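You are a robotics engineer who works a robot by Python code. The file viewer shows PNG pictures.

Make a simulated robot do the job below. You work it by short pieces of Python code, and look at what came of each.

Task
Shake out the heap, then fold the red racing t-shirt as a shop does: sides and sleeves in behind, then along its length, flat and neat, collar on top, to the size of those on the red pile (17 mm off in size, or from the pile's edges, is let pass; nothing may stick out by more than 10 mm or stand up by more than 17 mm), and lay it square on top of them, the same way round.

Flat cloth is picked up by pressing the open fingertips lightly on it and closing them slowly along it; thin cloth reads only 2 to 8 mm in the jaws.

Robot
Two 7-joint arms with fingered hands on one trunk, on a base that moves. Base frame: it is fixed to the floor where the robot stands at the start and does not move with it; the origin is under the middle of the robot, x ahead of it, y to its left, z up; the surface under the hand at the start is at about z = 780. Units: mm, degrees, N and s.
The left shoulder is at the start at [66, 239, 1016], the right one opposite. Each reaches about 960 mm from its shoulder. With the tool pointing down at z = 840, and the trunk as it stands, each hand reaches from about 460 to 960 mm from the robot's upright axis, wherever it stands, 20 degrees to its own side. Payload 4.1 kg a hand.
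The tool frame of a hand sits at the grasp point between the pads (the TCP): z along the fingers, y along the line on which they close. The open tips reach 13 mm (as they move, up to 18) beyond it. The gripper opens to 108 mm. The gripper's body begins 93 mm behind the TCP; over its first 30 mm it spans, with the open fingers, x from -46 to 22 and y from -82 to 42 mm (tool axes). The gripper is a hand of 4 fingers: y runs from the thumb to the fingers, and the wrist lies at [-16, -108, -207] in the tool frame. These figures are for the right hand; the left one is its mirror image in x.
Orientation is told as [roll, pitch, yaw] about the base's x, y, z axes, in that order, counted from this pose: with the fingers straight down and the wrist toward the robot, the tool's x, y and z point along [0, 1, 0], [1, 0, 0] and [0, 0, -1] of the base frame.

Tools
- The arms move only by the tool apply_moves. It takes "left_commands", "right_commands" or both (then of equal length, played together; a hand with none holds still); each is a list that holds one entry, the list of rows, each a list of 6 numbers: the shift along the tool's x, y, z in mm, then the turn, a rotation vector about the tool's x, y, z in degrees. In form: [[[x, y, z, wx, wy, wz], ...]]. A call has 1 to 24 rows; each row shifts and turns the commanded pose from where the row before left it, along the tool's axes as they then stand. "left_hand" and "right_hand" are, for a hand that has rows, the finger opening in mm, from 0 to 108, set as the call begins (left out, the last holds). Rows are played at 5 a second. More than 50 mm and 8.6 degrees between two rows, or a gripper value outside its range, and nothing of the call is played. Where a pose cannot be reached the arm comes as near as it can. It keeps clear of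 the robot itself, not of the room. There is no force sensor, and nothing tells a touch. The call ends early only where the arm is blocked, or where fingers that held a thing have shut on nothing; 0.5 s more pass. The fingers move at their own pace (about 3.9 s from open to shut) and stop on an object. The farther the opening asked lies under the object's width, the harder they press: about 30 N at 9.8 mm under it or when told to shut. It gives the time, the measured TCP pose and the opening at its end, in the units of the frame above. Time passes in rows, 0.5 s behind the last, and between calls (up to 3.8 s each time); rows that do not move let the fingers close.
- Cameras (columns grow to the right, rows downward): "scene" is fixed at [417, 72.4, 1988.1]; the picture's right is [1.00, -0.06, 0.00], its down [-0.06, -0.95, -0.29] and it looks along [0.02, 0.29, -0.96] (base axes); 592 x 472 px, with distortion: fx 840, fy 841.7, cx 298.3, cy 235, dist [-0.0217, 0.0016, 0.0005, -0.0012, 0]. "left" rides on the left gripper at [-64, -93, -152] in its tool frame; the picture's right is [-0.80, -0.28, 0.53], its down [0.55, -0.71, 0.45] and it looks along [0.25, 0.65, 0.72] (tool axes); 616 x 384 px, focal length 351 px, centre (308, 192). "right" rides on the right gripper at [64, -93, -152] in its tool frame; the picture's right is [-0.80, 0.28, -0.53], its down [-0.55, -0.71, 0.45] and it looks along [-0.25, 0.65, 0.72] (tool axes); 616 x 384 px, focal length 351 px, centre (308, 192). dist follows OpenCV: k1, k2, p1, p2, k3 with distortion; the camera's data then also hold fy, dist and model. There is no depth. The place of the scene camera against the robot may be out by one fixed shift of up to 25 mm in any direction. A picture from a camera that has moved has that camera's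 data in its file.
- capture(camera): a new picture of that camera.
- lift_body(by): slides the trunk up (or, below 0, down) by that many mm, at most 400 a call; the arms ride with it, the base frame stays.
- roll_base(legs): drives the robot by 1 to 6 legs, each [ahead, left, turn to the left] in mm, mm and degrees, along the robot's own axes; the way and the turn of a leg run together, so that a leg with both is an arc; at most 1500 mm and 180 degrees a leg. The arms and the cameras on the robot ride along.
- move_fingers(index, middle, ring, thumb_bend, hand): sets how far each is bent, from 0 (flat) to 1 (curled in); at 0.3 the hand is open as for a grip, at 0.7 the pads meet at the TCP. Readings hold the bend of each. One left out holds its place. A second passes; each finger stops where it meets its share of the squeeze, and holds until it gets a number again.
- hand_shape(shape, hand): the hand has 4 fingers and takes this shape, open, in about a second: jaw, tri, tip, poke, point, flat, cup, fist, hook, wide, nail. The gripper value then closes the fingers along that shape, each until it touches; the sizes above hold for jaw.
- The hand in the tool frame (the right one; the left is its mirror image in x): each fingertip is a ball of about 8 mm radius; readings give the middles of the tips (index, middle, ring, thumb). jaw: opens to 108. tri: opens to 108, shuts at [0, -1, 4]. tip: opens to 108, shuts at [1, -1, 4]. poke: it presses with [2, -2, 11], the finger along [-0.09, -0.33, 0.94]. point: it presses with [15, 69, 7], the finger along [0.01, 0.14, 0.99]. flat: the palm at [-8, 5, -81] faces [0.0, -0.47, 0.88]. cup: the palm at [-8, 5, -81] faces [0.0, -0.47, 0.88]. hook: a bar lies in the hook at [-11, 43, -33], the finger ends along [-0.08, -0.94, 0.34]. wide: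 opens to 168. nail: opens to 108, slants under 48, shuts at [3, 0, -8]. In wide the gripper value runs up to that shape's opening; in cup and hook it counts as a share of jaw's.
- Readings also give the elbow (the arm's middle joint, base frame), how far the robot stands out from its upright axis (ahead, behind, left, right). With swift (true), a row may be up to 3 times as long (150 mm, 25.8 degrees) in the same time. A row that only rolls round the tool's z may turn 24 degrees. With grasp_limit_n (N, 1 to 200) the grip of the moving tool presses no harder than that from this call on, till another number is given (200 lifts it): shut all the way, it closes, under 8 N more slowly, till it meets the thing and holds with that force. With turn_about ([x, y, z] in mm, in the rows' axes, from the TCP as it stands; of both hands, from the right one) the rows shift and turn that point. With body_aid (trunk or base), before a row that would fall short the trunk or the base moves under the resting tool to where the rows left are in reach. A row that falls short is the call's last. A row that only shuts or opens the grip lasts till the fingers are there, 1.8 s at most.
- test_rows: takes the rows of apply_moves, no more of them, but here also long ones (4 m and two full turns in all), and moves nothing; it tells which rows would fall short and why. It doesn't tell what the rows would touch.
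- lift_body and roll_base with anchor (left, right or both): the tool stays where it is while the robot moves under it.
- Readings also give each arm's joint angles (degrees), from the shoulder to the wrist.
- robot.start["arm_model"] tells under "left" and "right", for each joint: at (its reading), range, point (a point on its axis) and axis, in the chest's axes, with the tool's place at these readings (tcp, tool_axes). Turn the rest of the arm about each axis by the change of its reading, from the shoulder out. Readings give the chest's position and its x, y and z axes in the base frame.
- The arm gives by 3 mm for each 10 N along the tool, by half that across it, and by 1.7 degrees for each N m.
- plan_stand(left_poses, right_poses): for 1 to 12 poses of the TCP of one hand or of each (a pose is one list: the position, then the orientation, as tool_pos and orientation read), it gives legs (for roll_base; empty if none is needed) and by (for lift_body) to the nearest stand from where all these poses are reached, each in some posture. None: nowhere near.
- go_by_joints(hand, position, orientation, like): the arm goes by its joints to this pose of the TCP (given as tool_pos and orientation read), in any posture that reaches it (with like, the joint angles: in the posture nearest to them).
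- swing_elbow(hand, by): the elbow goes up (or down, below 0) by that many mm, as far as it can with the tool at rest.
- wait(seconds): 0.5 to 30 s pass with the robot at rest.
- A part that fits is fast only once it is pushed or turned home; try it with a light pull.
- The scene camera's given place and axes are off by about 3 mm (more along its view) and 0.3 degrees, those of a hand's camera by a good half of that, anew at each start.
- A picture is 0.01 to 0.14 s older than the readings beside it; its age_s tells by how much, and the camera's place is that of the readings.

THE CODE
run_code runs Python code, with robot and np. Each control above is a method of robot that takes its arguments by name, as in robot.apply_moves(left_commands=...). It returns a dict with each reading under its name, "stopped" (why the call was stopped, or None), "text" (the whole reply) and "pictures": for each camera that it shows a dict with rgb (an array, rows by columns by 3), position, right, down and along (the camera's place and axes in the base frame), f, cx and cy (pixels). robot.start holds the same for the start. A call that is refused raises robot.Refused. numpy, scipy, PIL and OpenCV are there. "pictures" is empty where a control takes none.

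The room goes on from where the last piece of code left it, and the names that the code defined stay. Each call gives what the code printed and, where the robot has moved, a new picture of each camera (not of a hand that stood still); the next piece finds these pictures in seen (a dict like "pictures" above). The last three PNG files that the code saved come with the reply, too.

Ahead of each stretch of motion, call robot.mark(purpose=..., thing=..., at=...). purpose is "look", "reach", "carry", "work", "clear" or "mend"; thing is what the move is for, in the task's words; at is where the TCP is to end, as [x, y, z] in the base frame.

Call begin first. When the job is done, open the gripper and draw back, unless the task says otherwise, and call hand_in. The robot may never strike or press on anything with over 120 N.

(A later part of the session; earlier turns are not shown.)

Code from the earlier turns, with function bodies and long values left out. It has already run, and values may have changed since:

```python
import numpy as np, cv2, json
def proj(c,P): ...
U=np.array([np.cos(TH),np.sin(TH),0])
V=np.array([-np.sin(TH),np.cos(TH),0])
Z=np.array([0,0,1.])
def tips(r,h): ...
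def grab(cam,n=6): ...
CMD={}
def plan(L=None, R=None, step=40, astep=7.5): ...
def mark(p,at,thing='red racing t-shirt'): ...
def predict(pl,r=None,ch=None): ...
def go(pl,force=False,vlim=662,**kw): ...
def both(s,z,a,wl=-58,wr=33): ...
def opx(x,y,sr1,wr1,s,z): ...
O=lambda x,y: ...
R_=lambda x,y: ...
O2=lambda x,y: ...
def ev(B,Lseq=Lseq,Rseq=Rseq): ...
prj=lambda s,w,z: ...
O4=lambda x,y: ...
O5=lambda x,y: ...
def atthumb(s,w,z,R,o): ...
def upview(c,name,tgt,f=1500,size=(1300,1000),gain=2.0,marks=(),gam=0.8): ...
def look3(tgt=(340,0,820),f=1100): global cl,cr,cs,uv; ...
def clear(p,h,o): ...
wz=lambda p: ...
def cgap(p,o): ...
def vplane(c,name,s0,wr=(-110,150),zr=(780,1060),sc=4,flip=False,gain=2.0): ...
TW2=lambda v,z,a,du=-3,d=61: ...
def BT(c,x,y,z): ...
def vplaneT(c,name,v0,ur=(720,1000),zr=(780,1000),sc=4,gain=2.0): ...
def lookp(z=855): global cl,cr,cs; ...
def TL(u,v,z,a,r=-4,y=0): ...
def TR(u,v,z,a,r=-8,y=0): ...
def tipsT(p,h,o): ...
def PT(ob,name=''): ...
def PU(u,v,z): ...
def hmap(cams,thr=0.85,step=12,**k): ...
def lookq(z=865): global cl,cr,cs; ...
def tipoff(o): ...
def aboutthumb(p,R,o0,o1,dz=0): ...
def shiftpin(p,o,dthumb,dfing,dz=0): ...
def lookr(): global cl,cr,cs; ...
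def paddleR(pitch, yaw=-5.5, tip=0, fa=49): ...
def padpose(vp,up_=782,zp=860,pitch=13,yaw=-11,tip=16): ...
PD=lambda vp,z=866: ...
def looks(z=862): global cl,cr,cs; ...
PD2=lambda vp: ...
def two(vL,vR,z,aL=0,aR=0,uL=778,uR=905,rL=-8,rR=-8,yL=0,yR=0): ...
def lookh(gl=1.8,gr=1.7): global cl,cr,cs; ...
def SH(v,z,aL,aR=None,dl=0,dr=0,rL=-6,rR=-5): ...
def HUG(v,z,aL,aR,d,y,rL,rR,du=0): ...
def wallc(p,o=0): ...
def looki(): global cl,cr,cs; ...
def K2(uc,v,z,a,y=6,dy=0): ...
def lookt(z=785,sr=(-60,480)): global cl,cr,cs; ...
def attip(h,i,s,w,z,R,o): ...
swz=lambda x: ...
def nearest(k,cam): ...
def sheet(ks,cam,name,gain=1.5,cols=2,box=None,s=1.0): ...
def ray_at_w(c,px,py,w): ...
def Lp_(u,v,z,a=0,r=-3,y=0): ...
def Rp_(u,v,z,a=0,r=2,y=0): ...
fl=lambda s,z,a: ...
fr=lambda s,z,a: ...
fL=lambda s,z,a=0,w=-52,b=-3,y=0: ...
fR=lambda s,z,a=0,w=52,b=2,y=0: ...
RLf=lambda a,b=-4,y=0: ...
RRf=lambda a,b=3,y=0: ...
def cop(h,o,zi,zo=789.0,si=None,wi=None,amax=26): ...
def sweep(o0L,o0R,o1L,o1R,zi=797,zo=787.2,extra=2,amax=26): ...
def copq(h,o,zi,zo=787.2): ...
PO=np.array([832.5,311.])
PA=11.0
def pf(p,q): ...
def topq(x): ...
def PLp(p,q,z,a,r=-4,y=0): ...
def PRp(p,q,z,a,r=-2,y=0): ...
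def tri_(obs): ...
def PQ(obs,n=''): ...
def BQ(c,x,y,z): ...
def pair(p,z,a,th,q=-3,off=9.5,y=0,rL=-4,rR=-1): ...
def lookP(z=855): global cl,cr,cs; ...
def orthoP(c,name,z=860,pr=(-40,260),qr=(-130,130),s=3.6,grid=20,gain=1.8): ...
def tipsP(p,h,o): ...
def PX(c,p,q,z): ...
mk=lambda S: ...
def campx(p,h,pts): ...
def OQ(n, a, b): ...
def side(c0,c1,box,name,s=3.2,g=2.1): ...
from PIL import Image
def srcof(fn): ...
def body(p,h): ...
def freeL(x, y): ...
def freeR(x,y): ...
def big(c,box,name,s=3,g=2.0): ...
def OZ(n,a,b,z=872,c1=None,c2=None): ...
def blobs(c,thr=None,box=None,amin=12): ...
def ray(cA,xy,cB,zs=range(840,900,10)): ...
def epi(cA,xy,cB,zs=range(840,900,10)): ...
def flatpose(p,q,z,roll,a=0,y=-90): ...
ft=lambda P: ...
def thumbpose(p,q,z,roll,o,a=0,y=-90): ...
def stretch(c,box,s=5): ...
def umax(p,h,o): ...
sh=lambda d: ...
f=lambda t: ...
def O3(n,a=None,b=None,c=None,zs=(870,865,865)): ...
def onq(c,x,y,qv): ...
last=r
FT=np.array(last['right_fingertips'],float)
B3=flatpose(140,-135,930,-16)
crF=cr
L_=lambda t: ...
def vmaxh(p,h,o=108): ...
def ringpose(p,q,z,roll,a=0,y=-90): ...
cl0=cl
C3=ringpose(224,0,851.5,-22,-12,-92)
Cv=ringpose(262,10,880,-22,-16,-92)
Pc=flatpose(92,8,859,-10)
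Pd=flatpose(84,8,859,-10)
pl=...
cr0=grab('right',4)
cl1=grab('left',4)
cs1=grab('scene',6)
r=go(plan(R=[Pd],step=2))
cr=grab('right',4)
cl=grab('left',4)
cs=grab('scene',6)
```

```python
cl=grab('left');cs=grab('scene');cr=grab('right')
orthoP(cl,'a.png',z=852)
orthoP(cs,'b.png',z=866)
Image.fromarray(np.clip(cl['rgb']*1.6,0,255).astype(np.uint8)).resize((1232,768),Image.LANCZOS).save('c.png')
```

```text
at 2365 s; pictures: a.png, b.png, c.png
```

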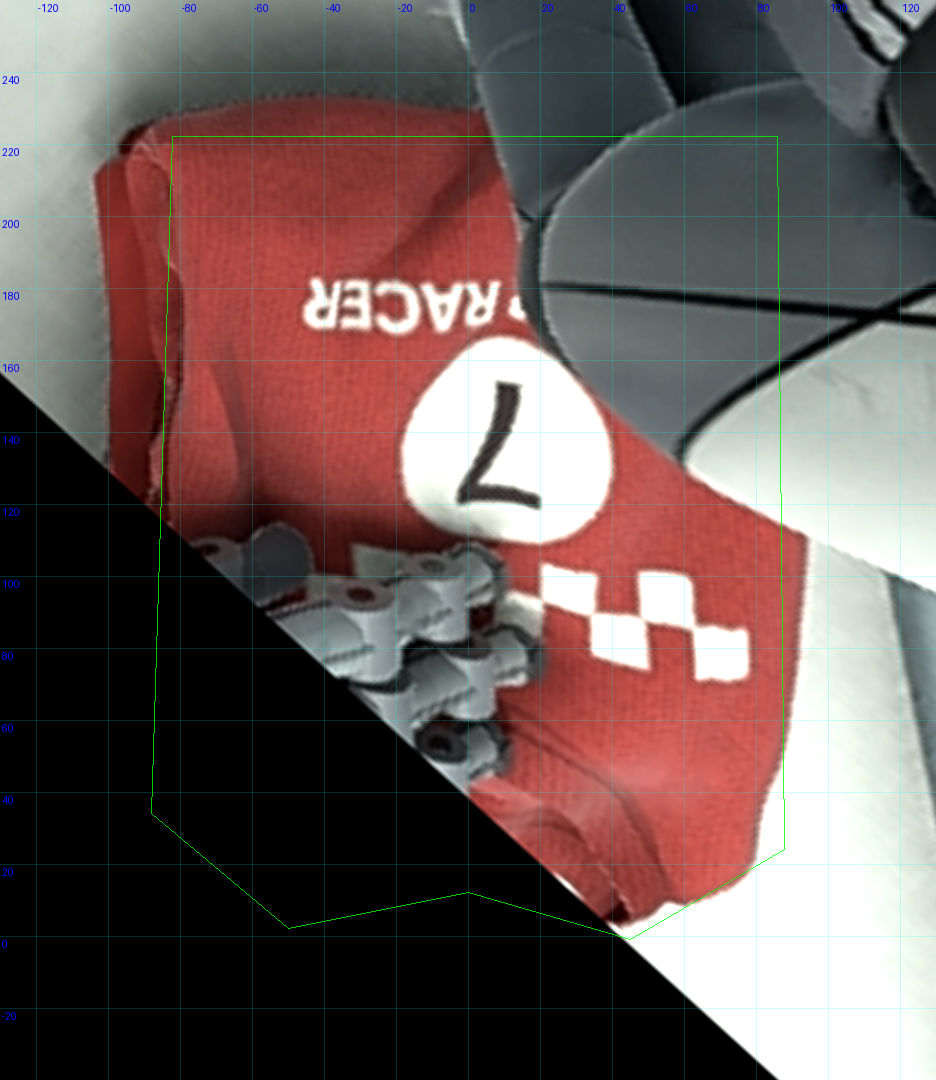

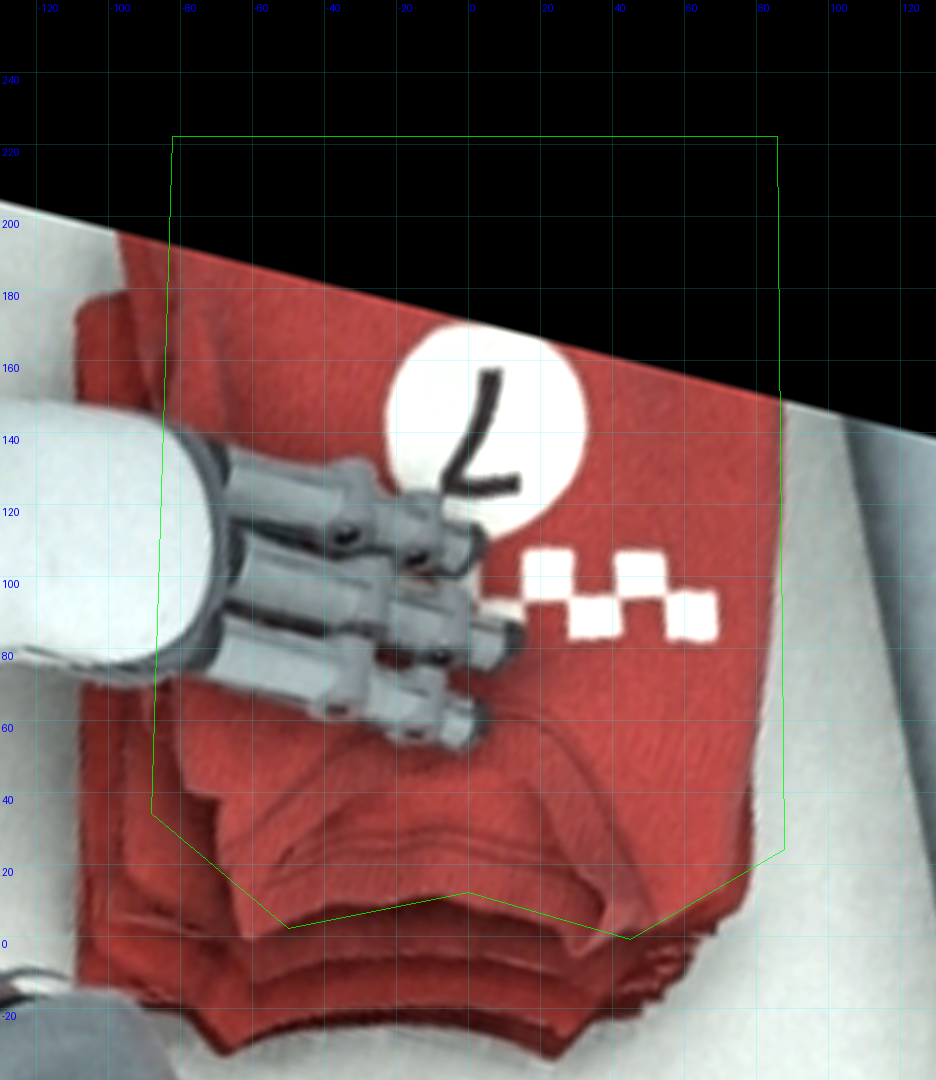

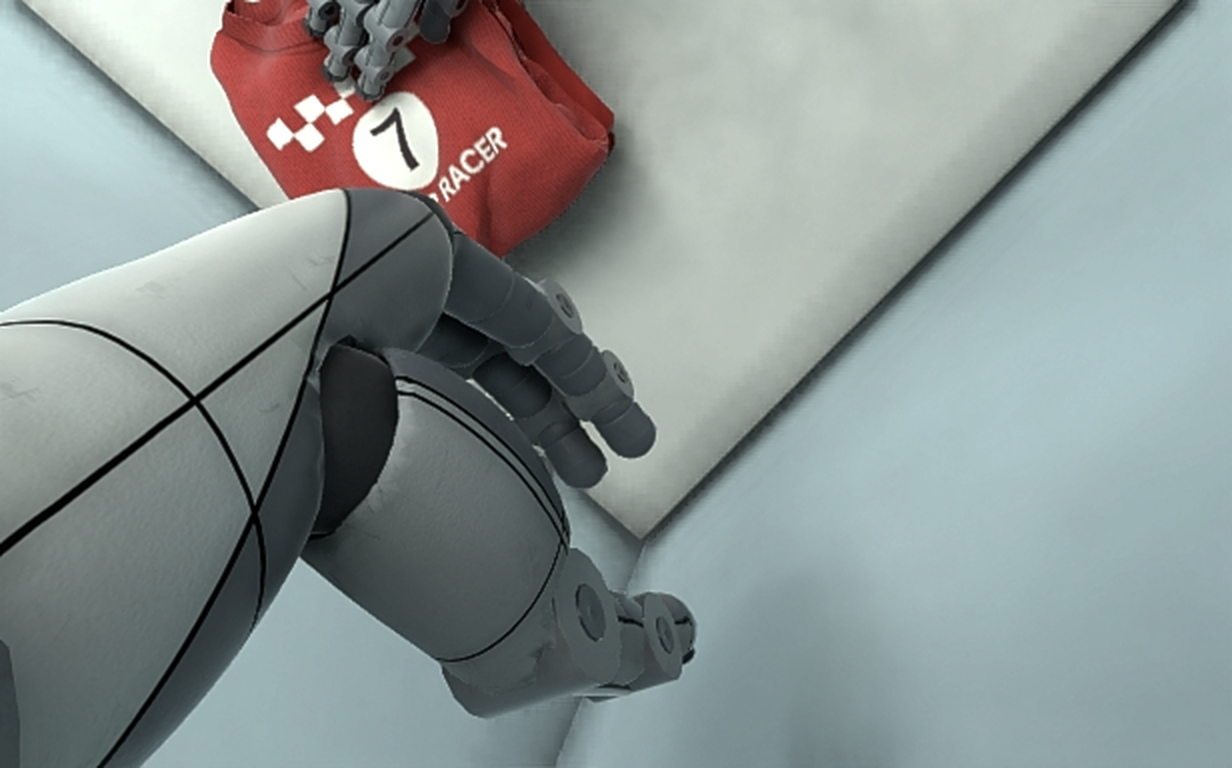

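```python
print(srcof('campx'))
def o2px(c,x,y,z):
    p,q=f((x,y));a=np.radians(PA)
    X=(PO[0]+p*np.sin(a)+q*np.cos(a))*U+(PO[1]+p*np.cos(a)-q*np.sin(a))*V+z*Z
    return proj(c,X[None])[0]
a1=o2px(cl,622,926,852);b1=o2px(cs,580,955,866)
PQ([(cl,*a1),(cs,*b1)],'far tip')
a1=o2px(cl,510,384,852);b1=o2px(cs,490,372,866)
PQ([(cl,*a1),(cs,*b1)],'7 foot')
a1=o2px(cl,748,678,852);b1=o2px(cs,717,639,866)
PQ([(cl,*a1),(cs,*b1)],'checker corner')
b1=o2px(cs,250,938,866)
for z in (850,856,862,866): print(z,BQ(cs,*b1,z))
Image.fromarray(np.clip(cr['rgb']*1.6,0,255).astype(np.uint8)).resize((1232,768),Image.LANCZOS).save('c.png')
```

```text
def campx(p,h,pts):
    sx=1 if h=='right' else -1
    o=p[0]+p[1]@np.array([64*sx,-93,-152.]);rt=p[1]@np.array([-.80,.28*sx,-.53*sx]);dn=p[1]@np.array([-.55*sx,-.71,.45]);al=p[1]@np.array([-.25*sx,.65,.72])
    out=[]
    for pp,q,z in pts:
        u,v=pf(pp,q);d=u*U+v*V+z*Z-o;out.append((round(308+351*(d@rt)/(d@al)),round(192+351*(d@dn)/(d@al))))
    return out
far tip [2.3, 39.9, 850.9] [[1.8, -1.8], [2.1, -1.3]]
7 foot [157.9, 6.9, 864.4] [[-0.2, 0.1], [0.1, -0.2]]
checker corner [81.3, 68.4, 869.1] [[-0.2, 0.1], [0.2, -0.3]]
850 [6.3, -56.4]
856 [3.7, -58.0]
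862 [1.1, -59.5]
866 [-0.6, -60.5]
at 2365 s; pictures: c.png
```

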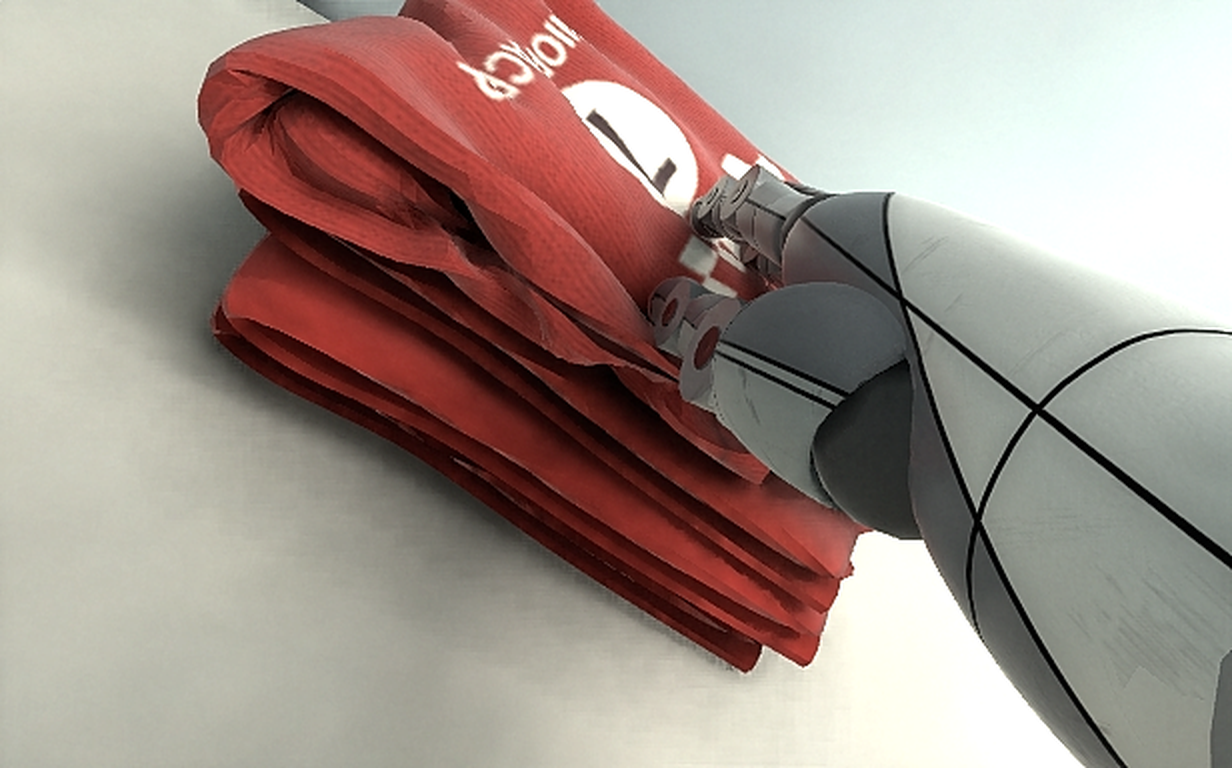

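```python
A1=flatpose(79,9,858.5,-10);A2=flatpose(79,9,886,-10)
mark('work',A1)
r=go(plan(R=[A1],step=2),quiet=True)
mark('clear',B3)
r=go(plan(R=[A2,B3],step=[8,30]),quiet=True)
cl2=grab('left');cs2=grab('scene');cr2=grab('right')
orthoP(cl2,'a.png',z=852)
orthoP(cs2,'b.png',z=856)
Image.fromarray(np.clip(cr2['rgb']*1.6,0,255).astype(np.uint8)).resize((1232,768),Image.LANCZOS).save('c.png')
```

```text
at 2370 s; pictures: scene, right, a.png, b.png, c.png
```

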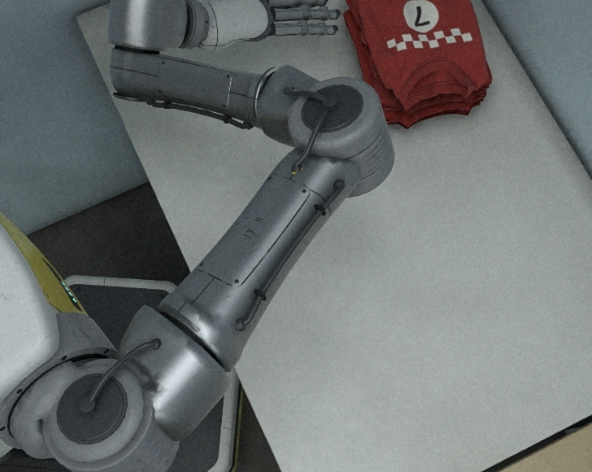

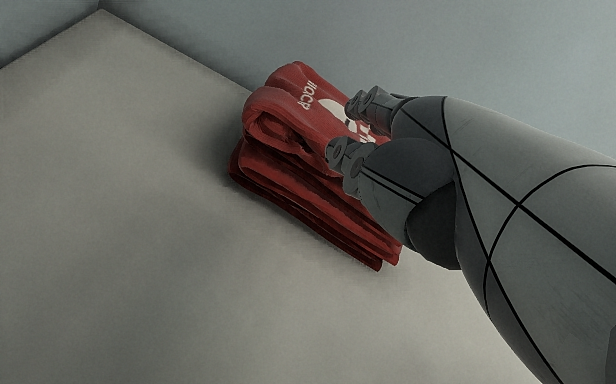

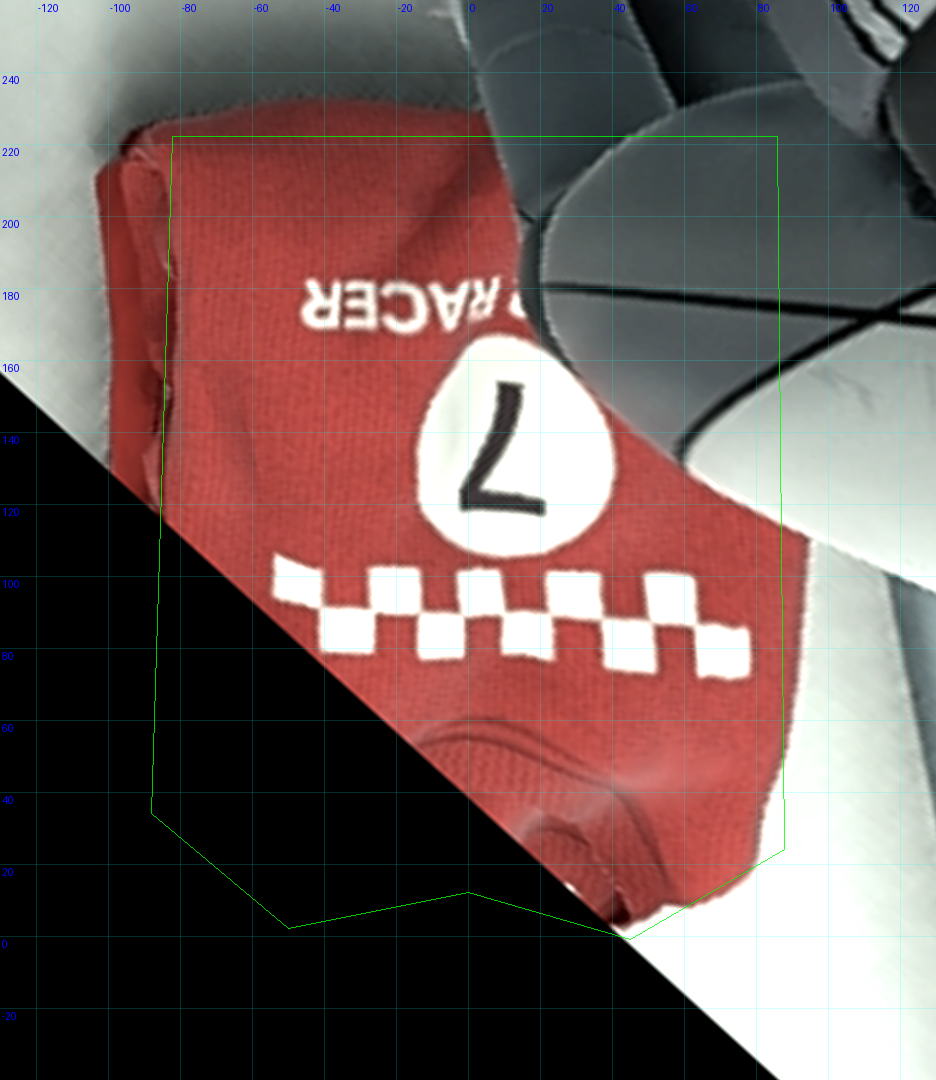

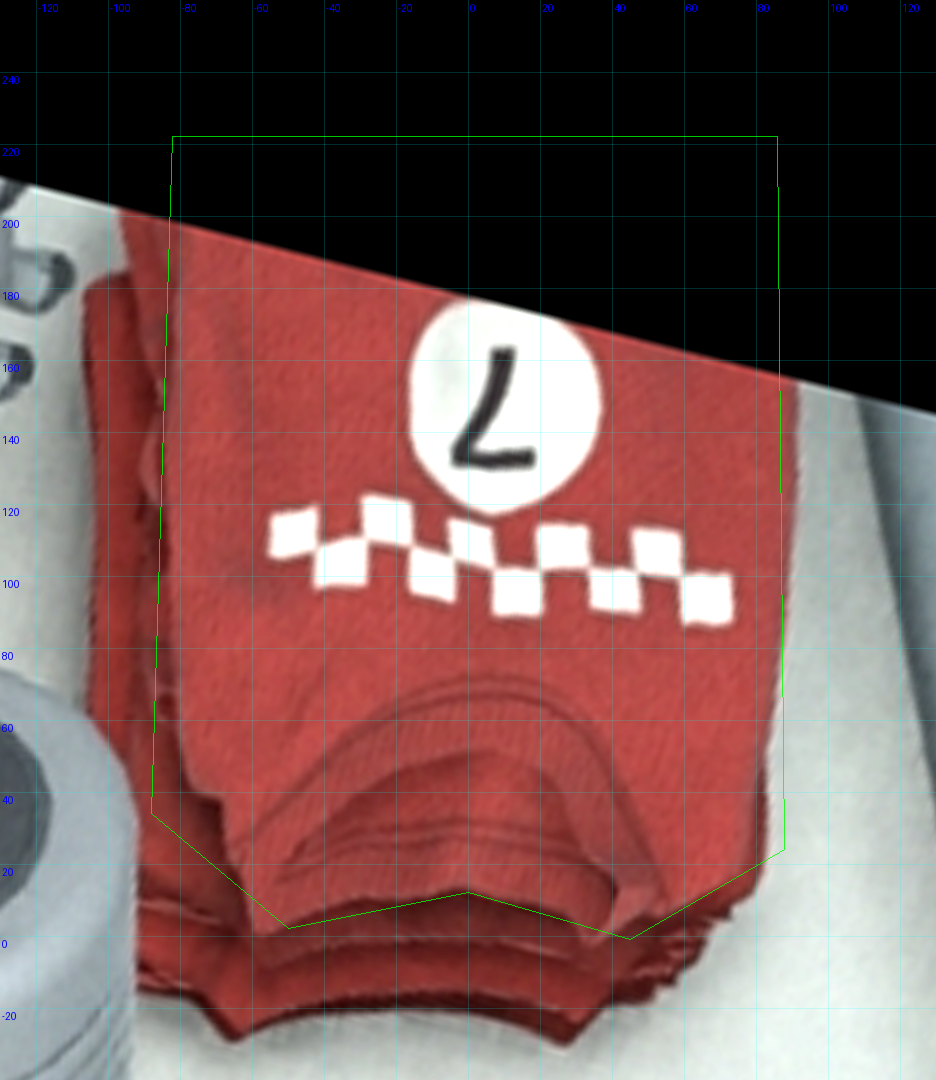

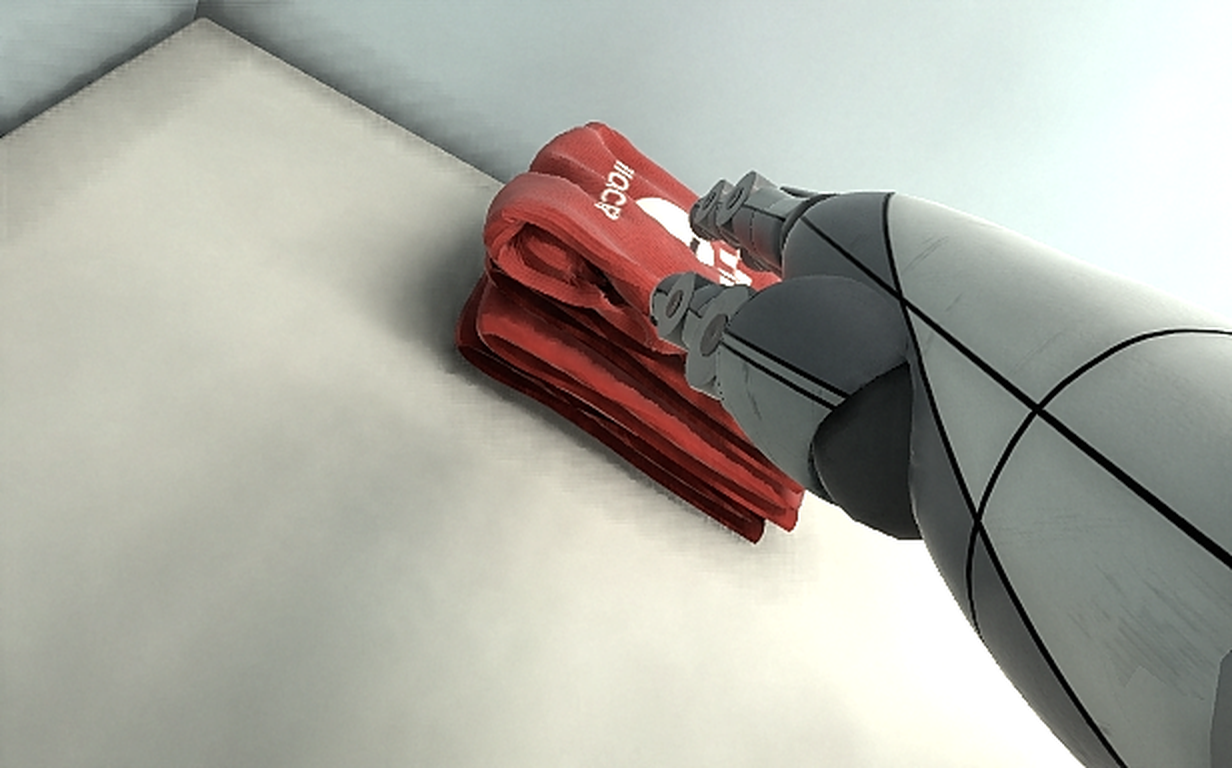

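```python
print(topq(CMD['right'][0]), last.get('right_opening'))
cl2=grab('left');cs2=grab('scene');cr2=grab('right')
orthoP(cl2,'a.png',z=872)
orthoP(cs2,'b.png',z=872)
x0,y0,x1,y1=220,45,420,275
Image.fromarray(np.clip(cr2['rgb'][y0:y1,x0:x1]*1.9,0,255).astype(np.uint8)).resize(((x1-x0)*5,(y1-y0)*5),Image.LANCZOS).save('c.png')
print(topq(np.array(cr2['position'])),topq(np.array(cl2['position'])))
```

```text
[153.2, -239.3, 878.3] None
[209.2, -370.9, 1004.7] [305.7, -153.8, 1263.2]
at 2370 s; pictures: a.png, b.png, c.png
```

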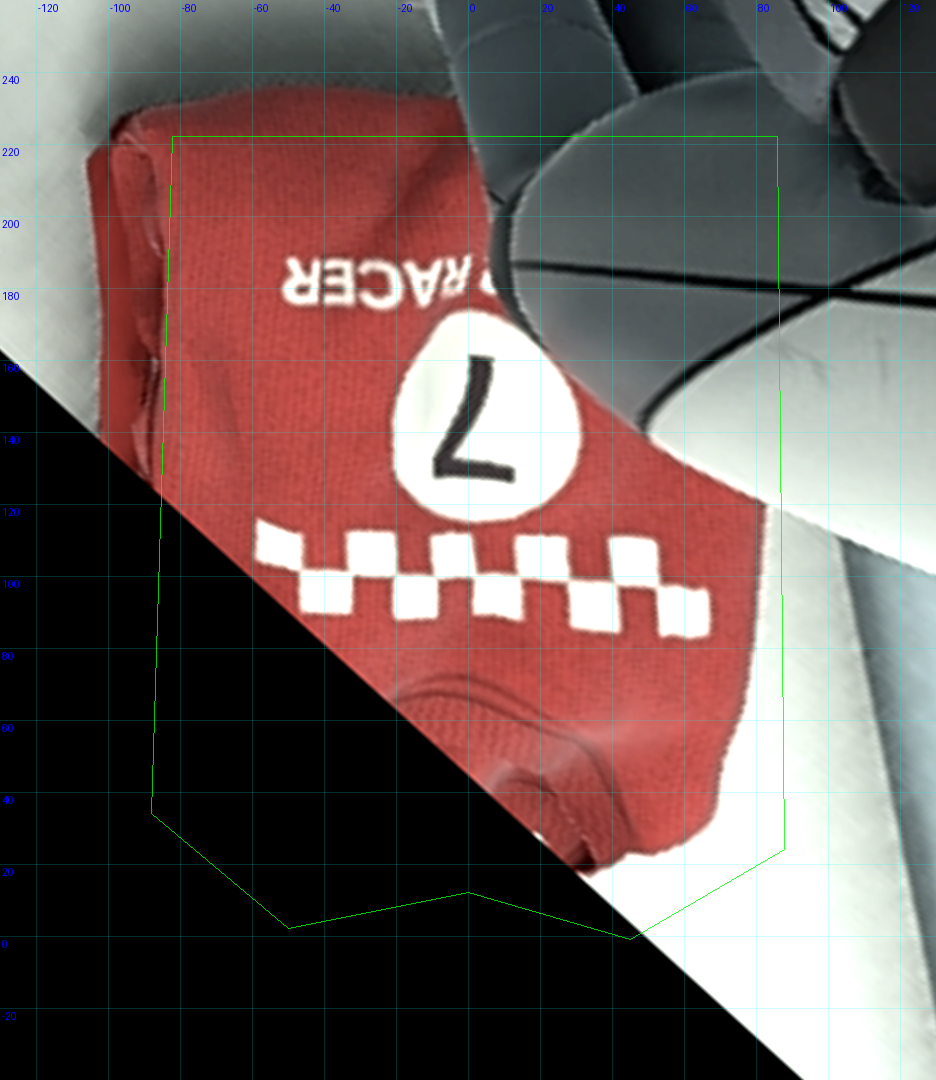

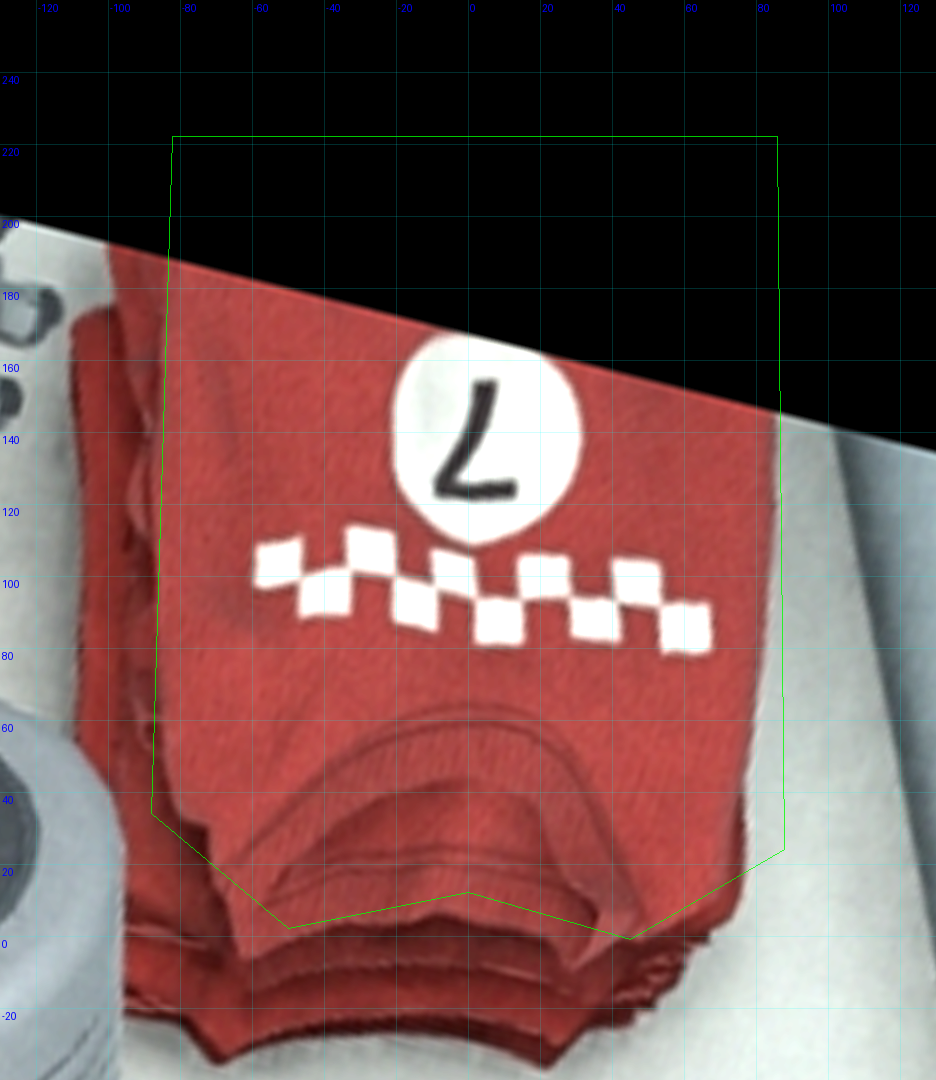

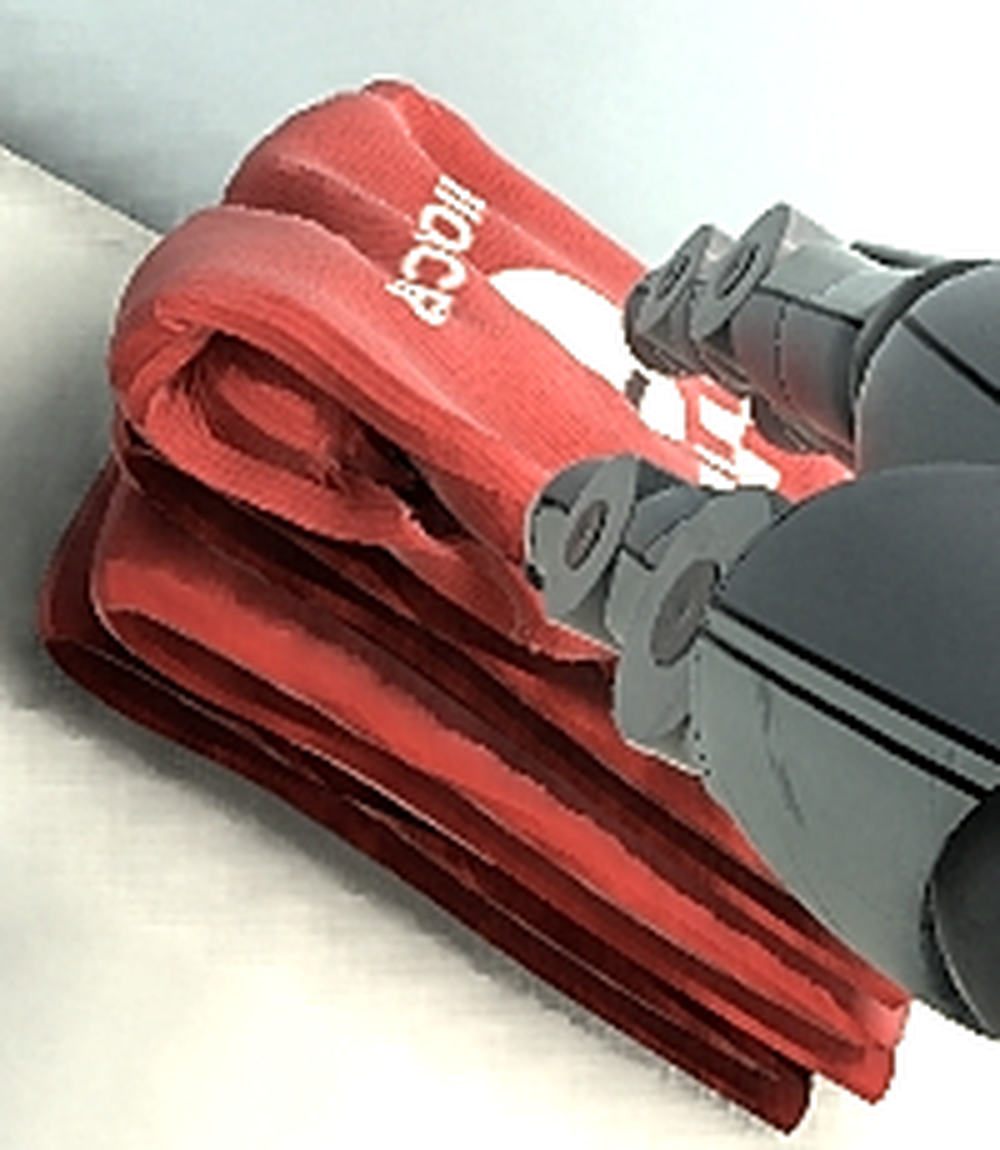

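```python
print(srcof('onq'))
cp=lambda x,y:(220+x/5-0.4,45+y/5-0.4)
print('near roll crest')
for (x,y) in [(150,245),(200,208),(260,210),(320,225),(370,270),(440,360),(500,435)]:
    print((x,y),[ (q,onq(cr2,*cp(x,y),q)) for q in (-70,-45,-25)])
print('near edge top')
for (x,y) in [(115,350),(170,290),(220,292),(300,335),(400,400),(480,455)]:
    print((x,y),[ (q,onq(cr2,*cp(x,y),q)) for q in (-84,)])
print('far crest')
for (x,y) in [(240,170),(300,118),(360,92),(385,78),(420,90),(500,155),(640,265)]:
    print((x,y),[ (q,onq(cr2,*cp(x,y),q)) for q in (45,65,82)])
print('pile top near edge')
for (x,y) in [(120,460),(200,510),(450,640)]:
    print((x,y),[ (q,onq(cr2,*cp(x,y),q)) for q in (-85,)])
# rim corner
for la,ra,n in [((130,135),(135,415),'rim corner'),((160,250),(330,505),'rim mid'),((88,160),(95,590),'2nd shirt corner')]:
    PQ([(cl2,*o2px(cl2,*la,872)),(cr2,*cp(*ra))],n)
for la,sa,n in [((481,357),(486,382),'7 foot'),((709,636),(711,652),'ck far'),((256,560),(256,588),'ck near'),((348,532),(348,526),'ck3'),((475,620),(476,645),'ck mid'),((458,676),(470,704),'collar')]:
    PQ([(cl2,*o2px(cl2,*la,872)),(cs2,*o2px(cs2,*sa,872))],n)
```

```text
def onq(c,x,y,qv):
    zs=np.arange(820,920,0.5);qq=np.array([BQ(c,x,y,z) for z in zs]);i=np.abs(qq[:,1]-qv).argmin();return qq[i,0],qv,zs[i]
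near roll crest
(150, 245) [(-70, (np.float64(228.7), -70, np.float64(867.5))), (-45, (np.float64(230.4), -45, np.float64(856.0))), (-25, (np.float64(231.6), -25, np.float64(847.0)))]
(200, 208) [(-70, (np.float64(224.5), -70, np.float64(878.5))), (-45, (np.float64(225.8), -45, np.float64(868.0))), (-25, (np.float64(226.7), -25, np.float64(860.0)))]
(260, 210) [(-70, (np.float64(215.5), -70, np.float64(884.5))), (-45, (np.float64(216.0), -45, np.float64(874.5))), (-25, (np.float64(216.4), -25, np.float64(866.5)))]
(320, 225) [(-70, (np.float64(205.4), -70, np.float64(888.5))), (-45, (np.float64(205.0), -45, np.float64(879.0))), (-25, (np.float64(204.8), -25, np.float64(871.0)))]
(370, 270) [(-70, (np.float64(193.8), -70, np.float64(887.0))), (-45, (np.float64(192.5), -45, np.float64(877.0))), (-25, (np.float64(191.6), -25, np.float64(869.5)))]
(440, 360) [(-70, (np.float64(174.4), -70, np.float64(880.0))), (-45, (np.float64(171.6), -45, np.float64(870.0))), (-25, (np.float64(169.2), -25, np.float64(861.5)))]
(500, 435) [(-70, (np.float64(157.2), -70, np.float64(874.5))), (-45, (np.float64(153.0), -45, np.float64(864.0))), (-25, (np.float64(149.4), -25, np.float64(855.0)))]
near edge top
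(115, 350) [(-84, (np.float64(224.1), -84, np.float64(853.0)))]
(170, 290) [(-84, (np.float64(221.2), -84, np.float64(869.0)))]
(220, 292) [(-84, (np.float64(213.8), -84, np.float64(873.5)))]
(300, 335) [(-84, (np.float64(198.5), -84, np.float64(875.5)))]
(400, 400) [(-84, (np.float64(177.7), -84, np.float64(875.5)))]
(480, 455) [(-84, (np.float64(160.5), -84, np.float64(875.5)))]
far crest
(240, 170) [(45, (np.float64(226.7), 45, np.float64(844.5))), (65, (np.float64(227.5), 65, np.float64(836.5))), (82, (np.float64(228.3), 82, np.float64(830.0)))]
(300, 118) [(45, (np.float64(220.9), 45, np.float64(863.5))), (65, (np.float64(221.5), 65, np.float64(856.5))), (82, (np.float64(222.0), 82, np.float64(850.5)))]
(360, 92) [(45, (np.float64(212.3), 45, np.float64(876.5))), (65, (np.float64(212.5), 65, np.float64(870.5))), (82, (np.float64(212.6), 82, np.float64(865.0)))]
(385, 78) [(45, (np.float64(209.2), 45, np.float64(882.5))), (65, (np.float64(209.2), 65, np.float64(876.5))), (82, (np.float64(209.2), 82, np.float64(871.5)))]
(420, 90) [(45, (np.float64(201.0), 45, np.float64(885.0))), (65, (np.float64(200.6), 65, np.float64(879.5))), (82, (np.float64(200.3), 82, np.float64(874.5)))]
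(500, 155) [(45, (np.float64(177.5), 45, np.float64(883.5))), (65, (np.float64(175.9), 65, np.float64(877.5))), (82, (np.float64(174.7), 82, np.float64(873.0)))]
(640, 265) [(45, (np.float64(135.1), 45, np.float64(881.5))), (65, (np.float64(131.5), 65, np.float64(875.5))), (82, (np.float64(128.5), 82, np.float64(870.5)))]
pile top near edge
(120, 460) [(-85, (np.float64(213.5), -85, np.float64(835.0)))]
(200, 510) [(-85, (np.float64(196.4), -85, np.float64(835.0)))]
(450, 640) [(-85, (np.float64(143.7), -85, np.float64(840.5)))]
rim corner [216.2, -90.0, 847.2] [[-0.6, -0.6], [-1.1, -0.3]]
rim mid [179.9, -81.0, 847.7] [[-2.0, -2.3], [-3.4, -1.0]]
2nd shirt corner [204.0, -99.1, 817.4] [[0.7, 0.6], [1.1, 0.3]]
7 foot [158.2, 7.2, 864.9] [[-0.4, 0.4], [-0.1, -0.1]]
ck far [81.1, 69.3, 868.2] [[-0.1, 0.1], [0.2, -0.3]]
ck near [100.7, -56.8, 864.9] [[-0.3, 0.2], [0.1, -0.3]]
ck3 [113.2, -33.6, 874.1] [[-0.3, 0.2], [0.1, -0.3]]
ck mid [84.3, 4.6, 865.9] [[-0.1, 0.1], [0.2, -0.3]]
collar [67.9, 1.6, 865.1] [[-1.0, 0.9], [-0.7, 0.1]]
at 2370 s; pictures: none, as the robot has not moved
```

```python
for la,ra,n in [((285,305),(425,322),'R top outer'),((285,259),(388,292),'R foot outer'),((480,310),(488,275),'disc bottom')]:
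    PQ([(cl2,*o2px(cl2,*la,872)),(cr2,*cp(*ra))],n)
x0,y0,x1,y1=150,0,330,140
Image.fromarray(np.clip(cl2['rgb'][y0:y1,x0:x1]*2.0,0,255).astype(np.uint8)).resize(((x1-x0)*6,(y1-y0)*6),Image.LANCZOS).save('a.png')
x0,y0,x1,y1=235,55,345,165
Image.fromarray(np.clip(cr2['rgb'][y0:y1,x0:x1]*1.7,0,255).astype(np.uint8)).resize(((x1-x0)*9,(y1-y0)*9),Image.LANCZOS).save('b.png')
print(last['text'][:1500])
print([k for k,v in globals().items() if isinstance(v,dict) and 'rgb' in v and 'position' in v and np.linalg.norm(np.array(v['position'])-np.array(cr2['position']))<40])
```

```text
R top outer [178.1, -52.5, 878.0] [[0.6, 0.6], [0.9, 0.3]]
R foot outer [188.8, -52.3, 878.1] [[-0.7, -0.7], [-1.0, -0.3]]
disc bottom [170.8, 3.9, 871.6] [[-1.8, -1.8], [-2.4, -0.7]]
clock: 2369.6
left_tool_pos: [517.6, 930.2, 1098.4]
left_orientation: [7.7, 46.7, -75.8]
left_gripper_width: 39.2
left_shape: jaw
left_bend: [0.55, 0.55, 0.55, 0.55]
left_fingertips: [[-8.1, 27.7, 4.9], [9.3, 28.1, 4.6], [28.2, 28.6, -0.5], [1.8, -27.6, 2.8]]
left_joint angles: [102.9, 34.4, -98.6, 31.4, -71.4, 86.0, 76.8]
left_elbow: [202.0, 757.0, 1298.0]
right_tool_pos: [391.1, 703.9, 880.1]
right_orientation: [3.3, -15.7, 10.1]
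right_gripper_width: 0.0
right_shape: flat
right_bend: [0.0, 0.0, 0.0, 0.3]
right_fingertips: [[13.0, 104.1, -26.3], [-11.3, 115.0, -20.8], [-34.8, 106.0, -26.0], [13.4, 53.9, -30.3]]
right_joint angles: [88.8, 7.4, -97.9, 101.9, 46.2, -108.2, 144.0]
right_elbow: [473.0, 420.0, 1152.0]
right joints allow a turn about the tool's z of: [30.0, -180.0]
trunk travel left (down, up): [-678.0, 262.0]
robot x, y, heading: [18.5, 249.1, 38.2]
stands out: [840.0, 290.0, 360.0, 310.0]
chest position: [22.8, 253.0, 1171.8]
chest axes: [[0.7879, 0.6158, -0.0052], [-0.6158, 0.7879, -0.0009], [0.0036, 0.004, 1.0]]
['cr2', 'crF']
at 2370 s; pictures: a.png, b.png
```

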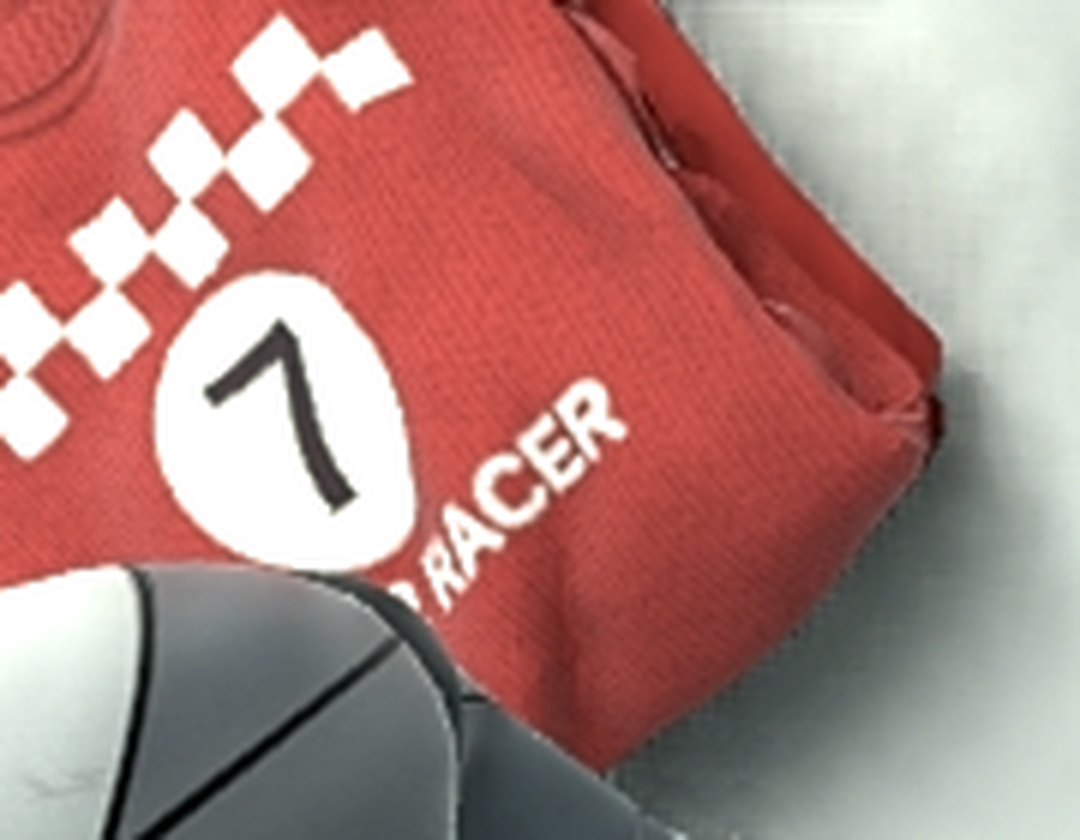

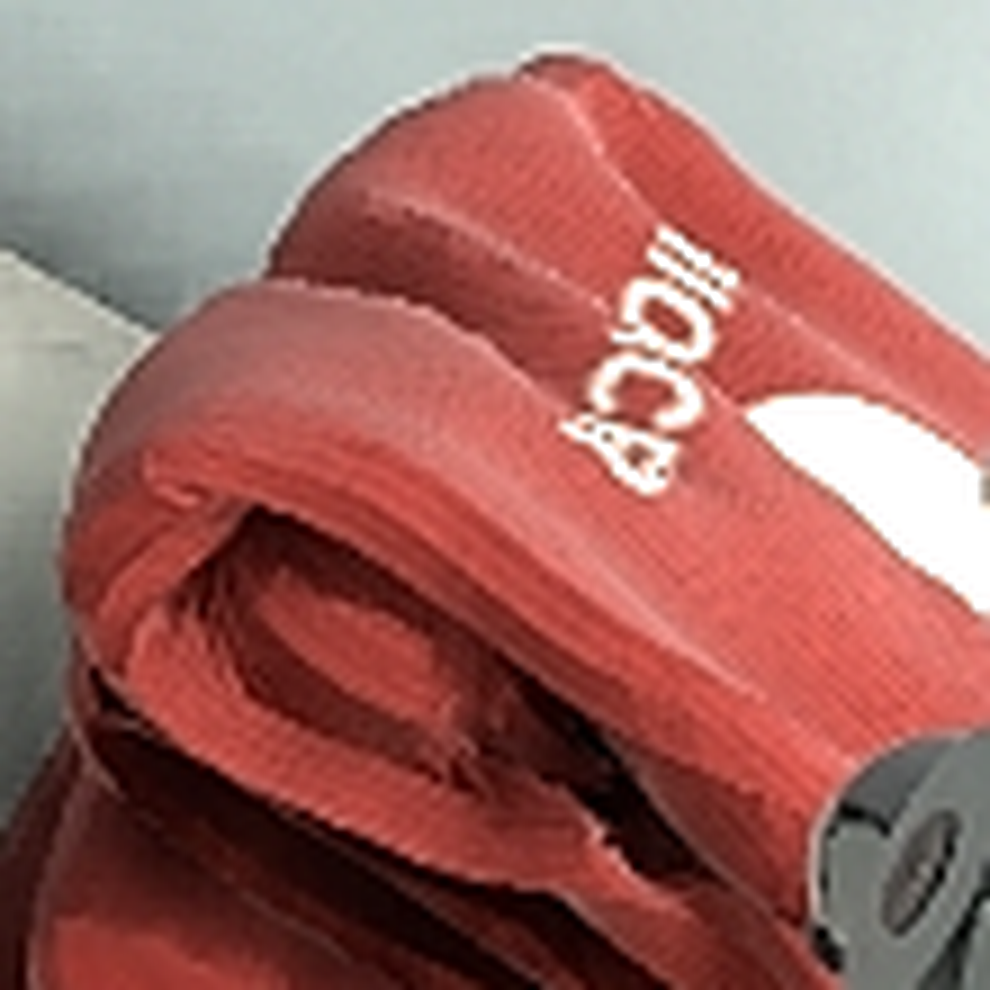

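```python
print(np.array(crF['position'])-np.array(cr2['position']))
side(crF,cr2,(230,50,370,200),'a.png',s=5,g=1.8)
for n in ['body','tipsP','ft']:
    print(srcof(n))
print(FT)
```

```text
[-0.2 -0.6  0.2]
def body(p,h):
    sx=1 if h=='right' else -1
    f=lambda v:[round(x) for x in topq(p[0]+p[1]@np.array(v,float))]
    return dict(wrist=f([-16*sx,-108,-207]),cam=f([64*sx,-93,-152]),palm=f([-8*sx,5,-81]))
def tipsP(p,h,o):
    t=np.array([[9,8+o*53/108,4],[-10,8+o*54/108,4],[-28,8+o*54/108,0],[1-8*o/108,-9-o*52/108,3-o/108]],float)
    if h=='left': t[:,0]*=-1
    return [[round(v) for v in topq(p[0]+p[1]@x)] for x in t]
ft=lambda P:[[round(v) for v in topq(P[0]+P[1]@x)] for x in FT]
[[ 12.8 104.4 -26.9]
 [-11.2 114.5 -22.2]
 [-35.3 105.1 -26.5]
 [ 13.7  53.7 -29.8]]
at 2370 s; pictures: a.png
```

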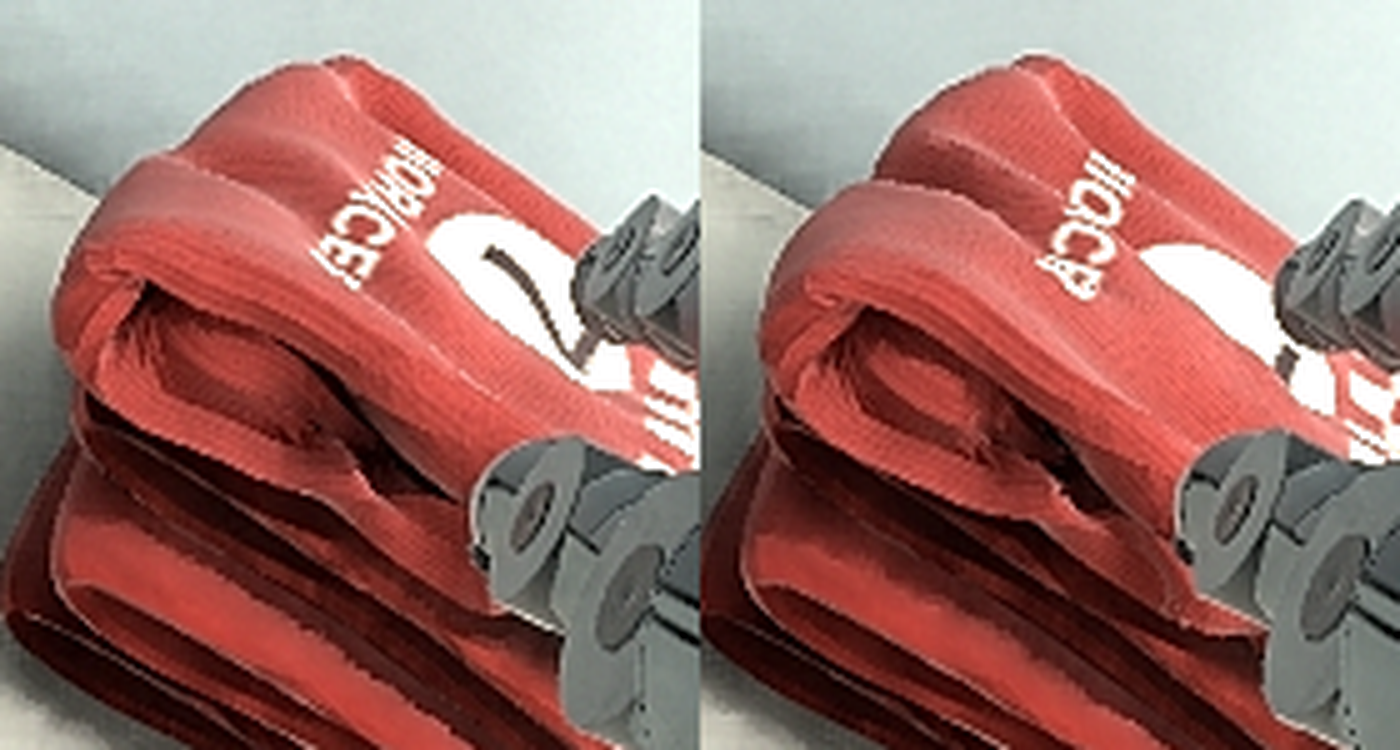

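```python
for P in [flatpose(183,-44,866,-22),flatpose(183,-44,866,-17),flatpose(183,-110,849.8,-17),B3]:
    print(ft(P),body(P,'right'))
```

```text
[[207, -55, 868], [183, -44, 866], [159, -54, 865], [208, -104, 852]] {'wrist': [168, -319, 955], 'cam': [252, -286, 915], 'palm': [184, -168, 880]}
[[207, -55, 869], [183, -44, 866], [159, -54, 866], [208, -105, 857]] {'wrist': [170, -310, 979], 'cam': [252, -281, 935], 'palm': [184, -166, 891]}
[[207, -121, 853], [183, -110, 850], [159, -120, 850], [208, -171, 841]] {'wrist': [170, -376, 962], 'cam': [252, -347, 919], 'palm': [184, -232, 875]}
[[164, -146, 933], [140, -135, 930], [116, -145, 930], [165, -196, 922]] {'wrist': [127, -399, 1047], 'cam': [210, -370, 1003], 'palm': [141, -256, 957]}
at 2370 s; pictures: none, as the robot has not moved
```

```python
H1=flatpose(180,-45,900,-17);H2=flatpose(179,-45,867,-17);H3=flatpose(179,-47,895,-17)
mark('work',H2)
r=go(plan(R=[H1,H2],step=[30,8]),quiet=True)
clp=grab('left',3)
mark('clear',B3)
r=go(plan(R=[H3,B3],step=[9,30]),quiet=True)
cl3=grab('left');cs3=grab('scene');cr3=grab('right')
orthoP(cl3,'a.png',z=852)
side(cr2,cr3,(230,50,370,200),'b.png',s=5,g=1.8)
```

```text
at 2375 s; pictures: scene, a.png, b.png
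```

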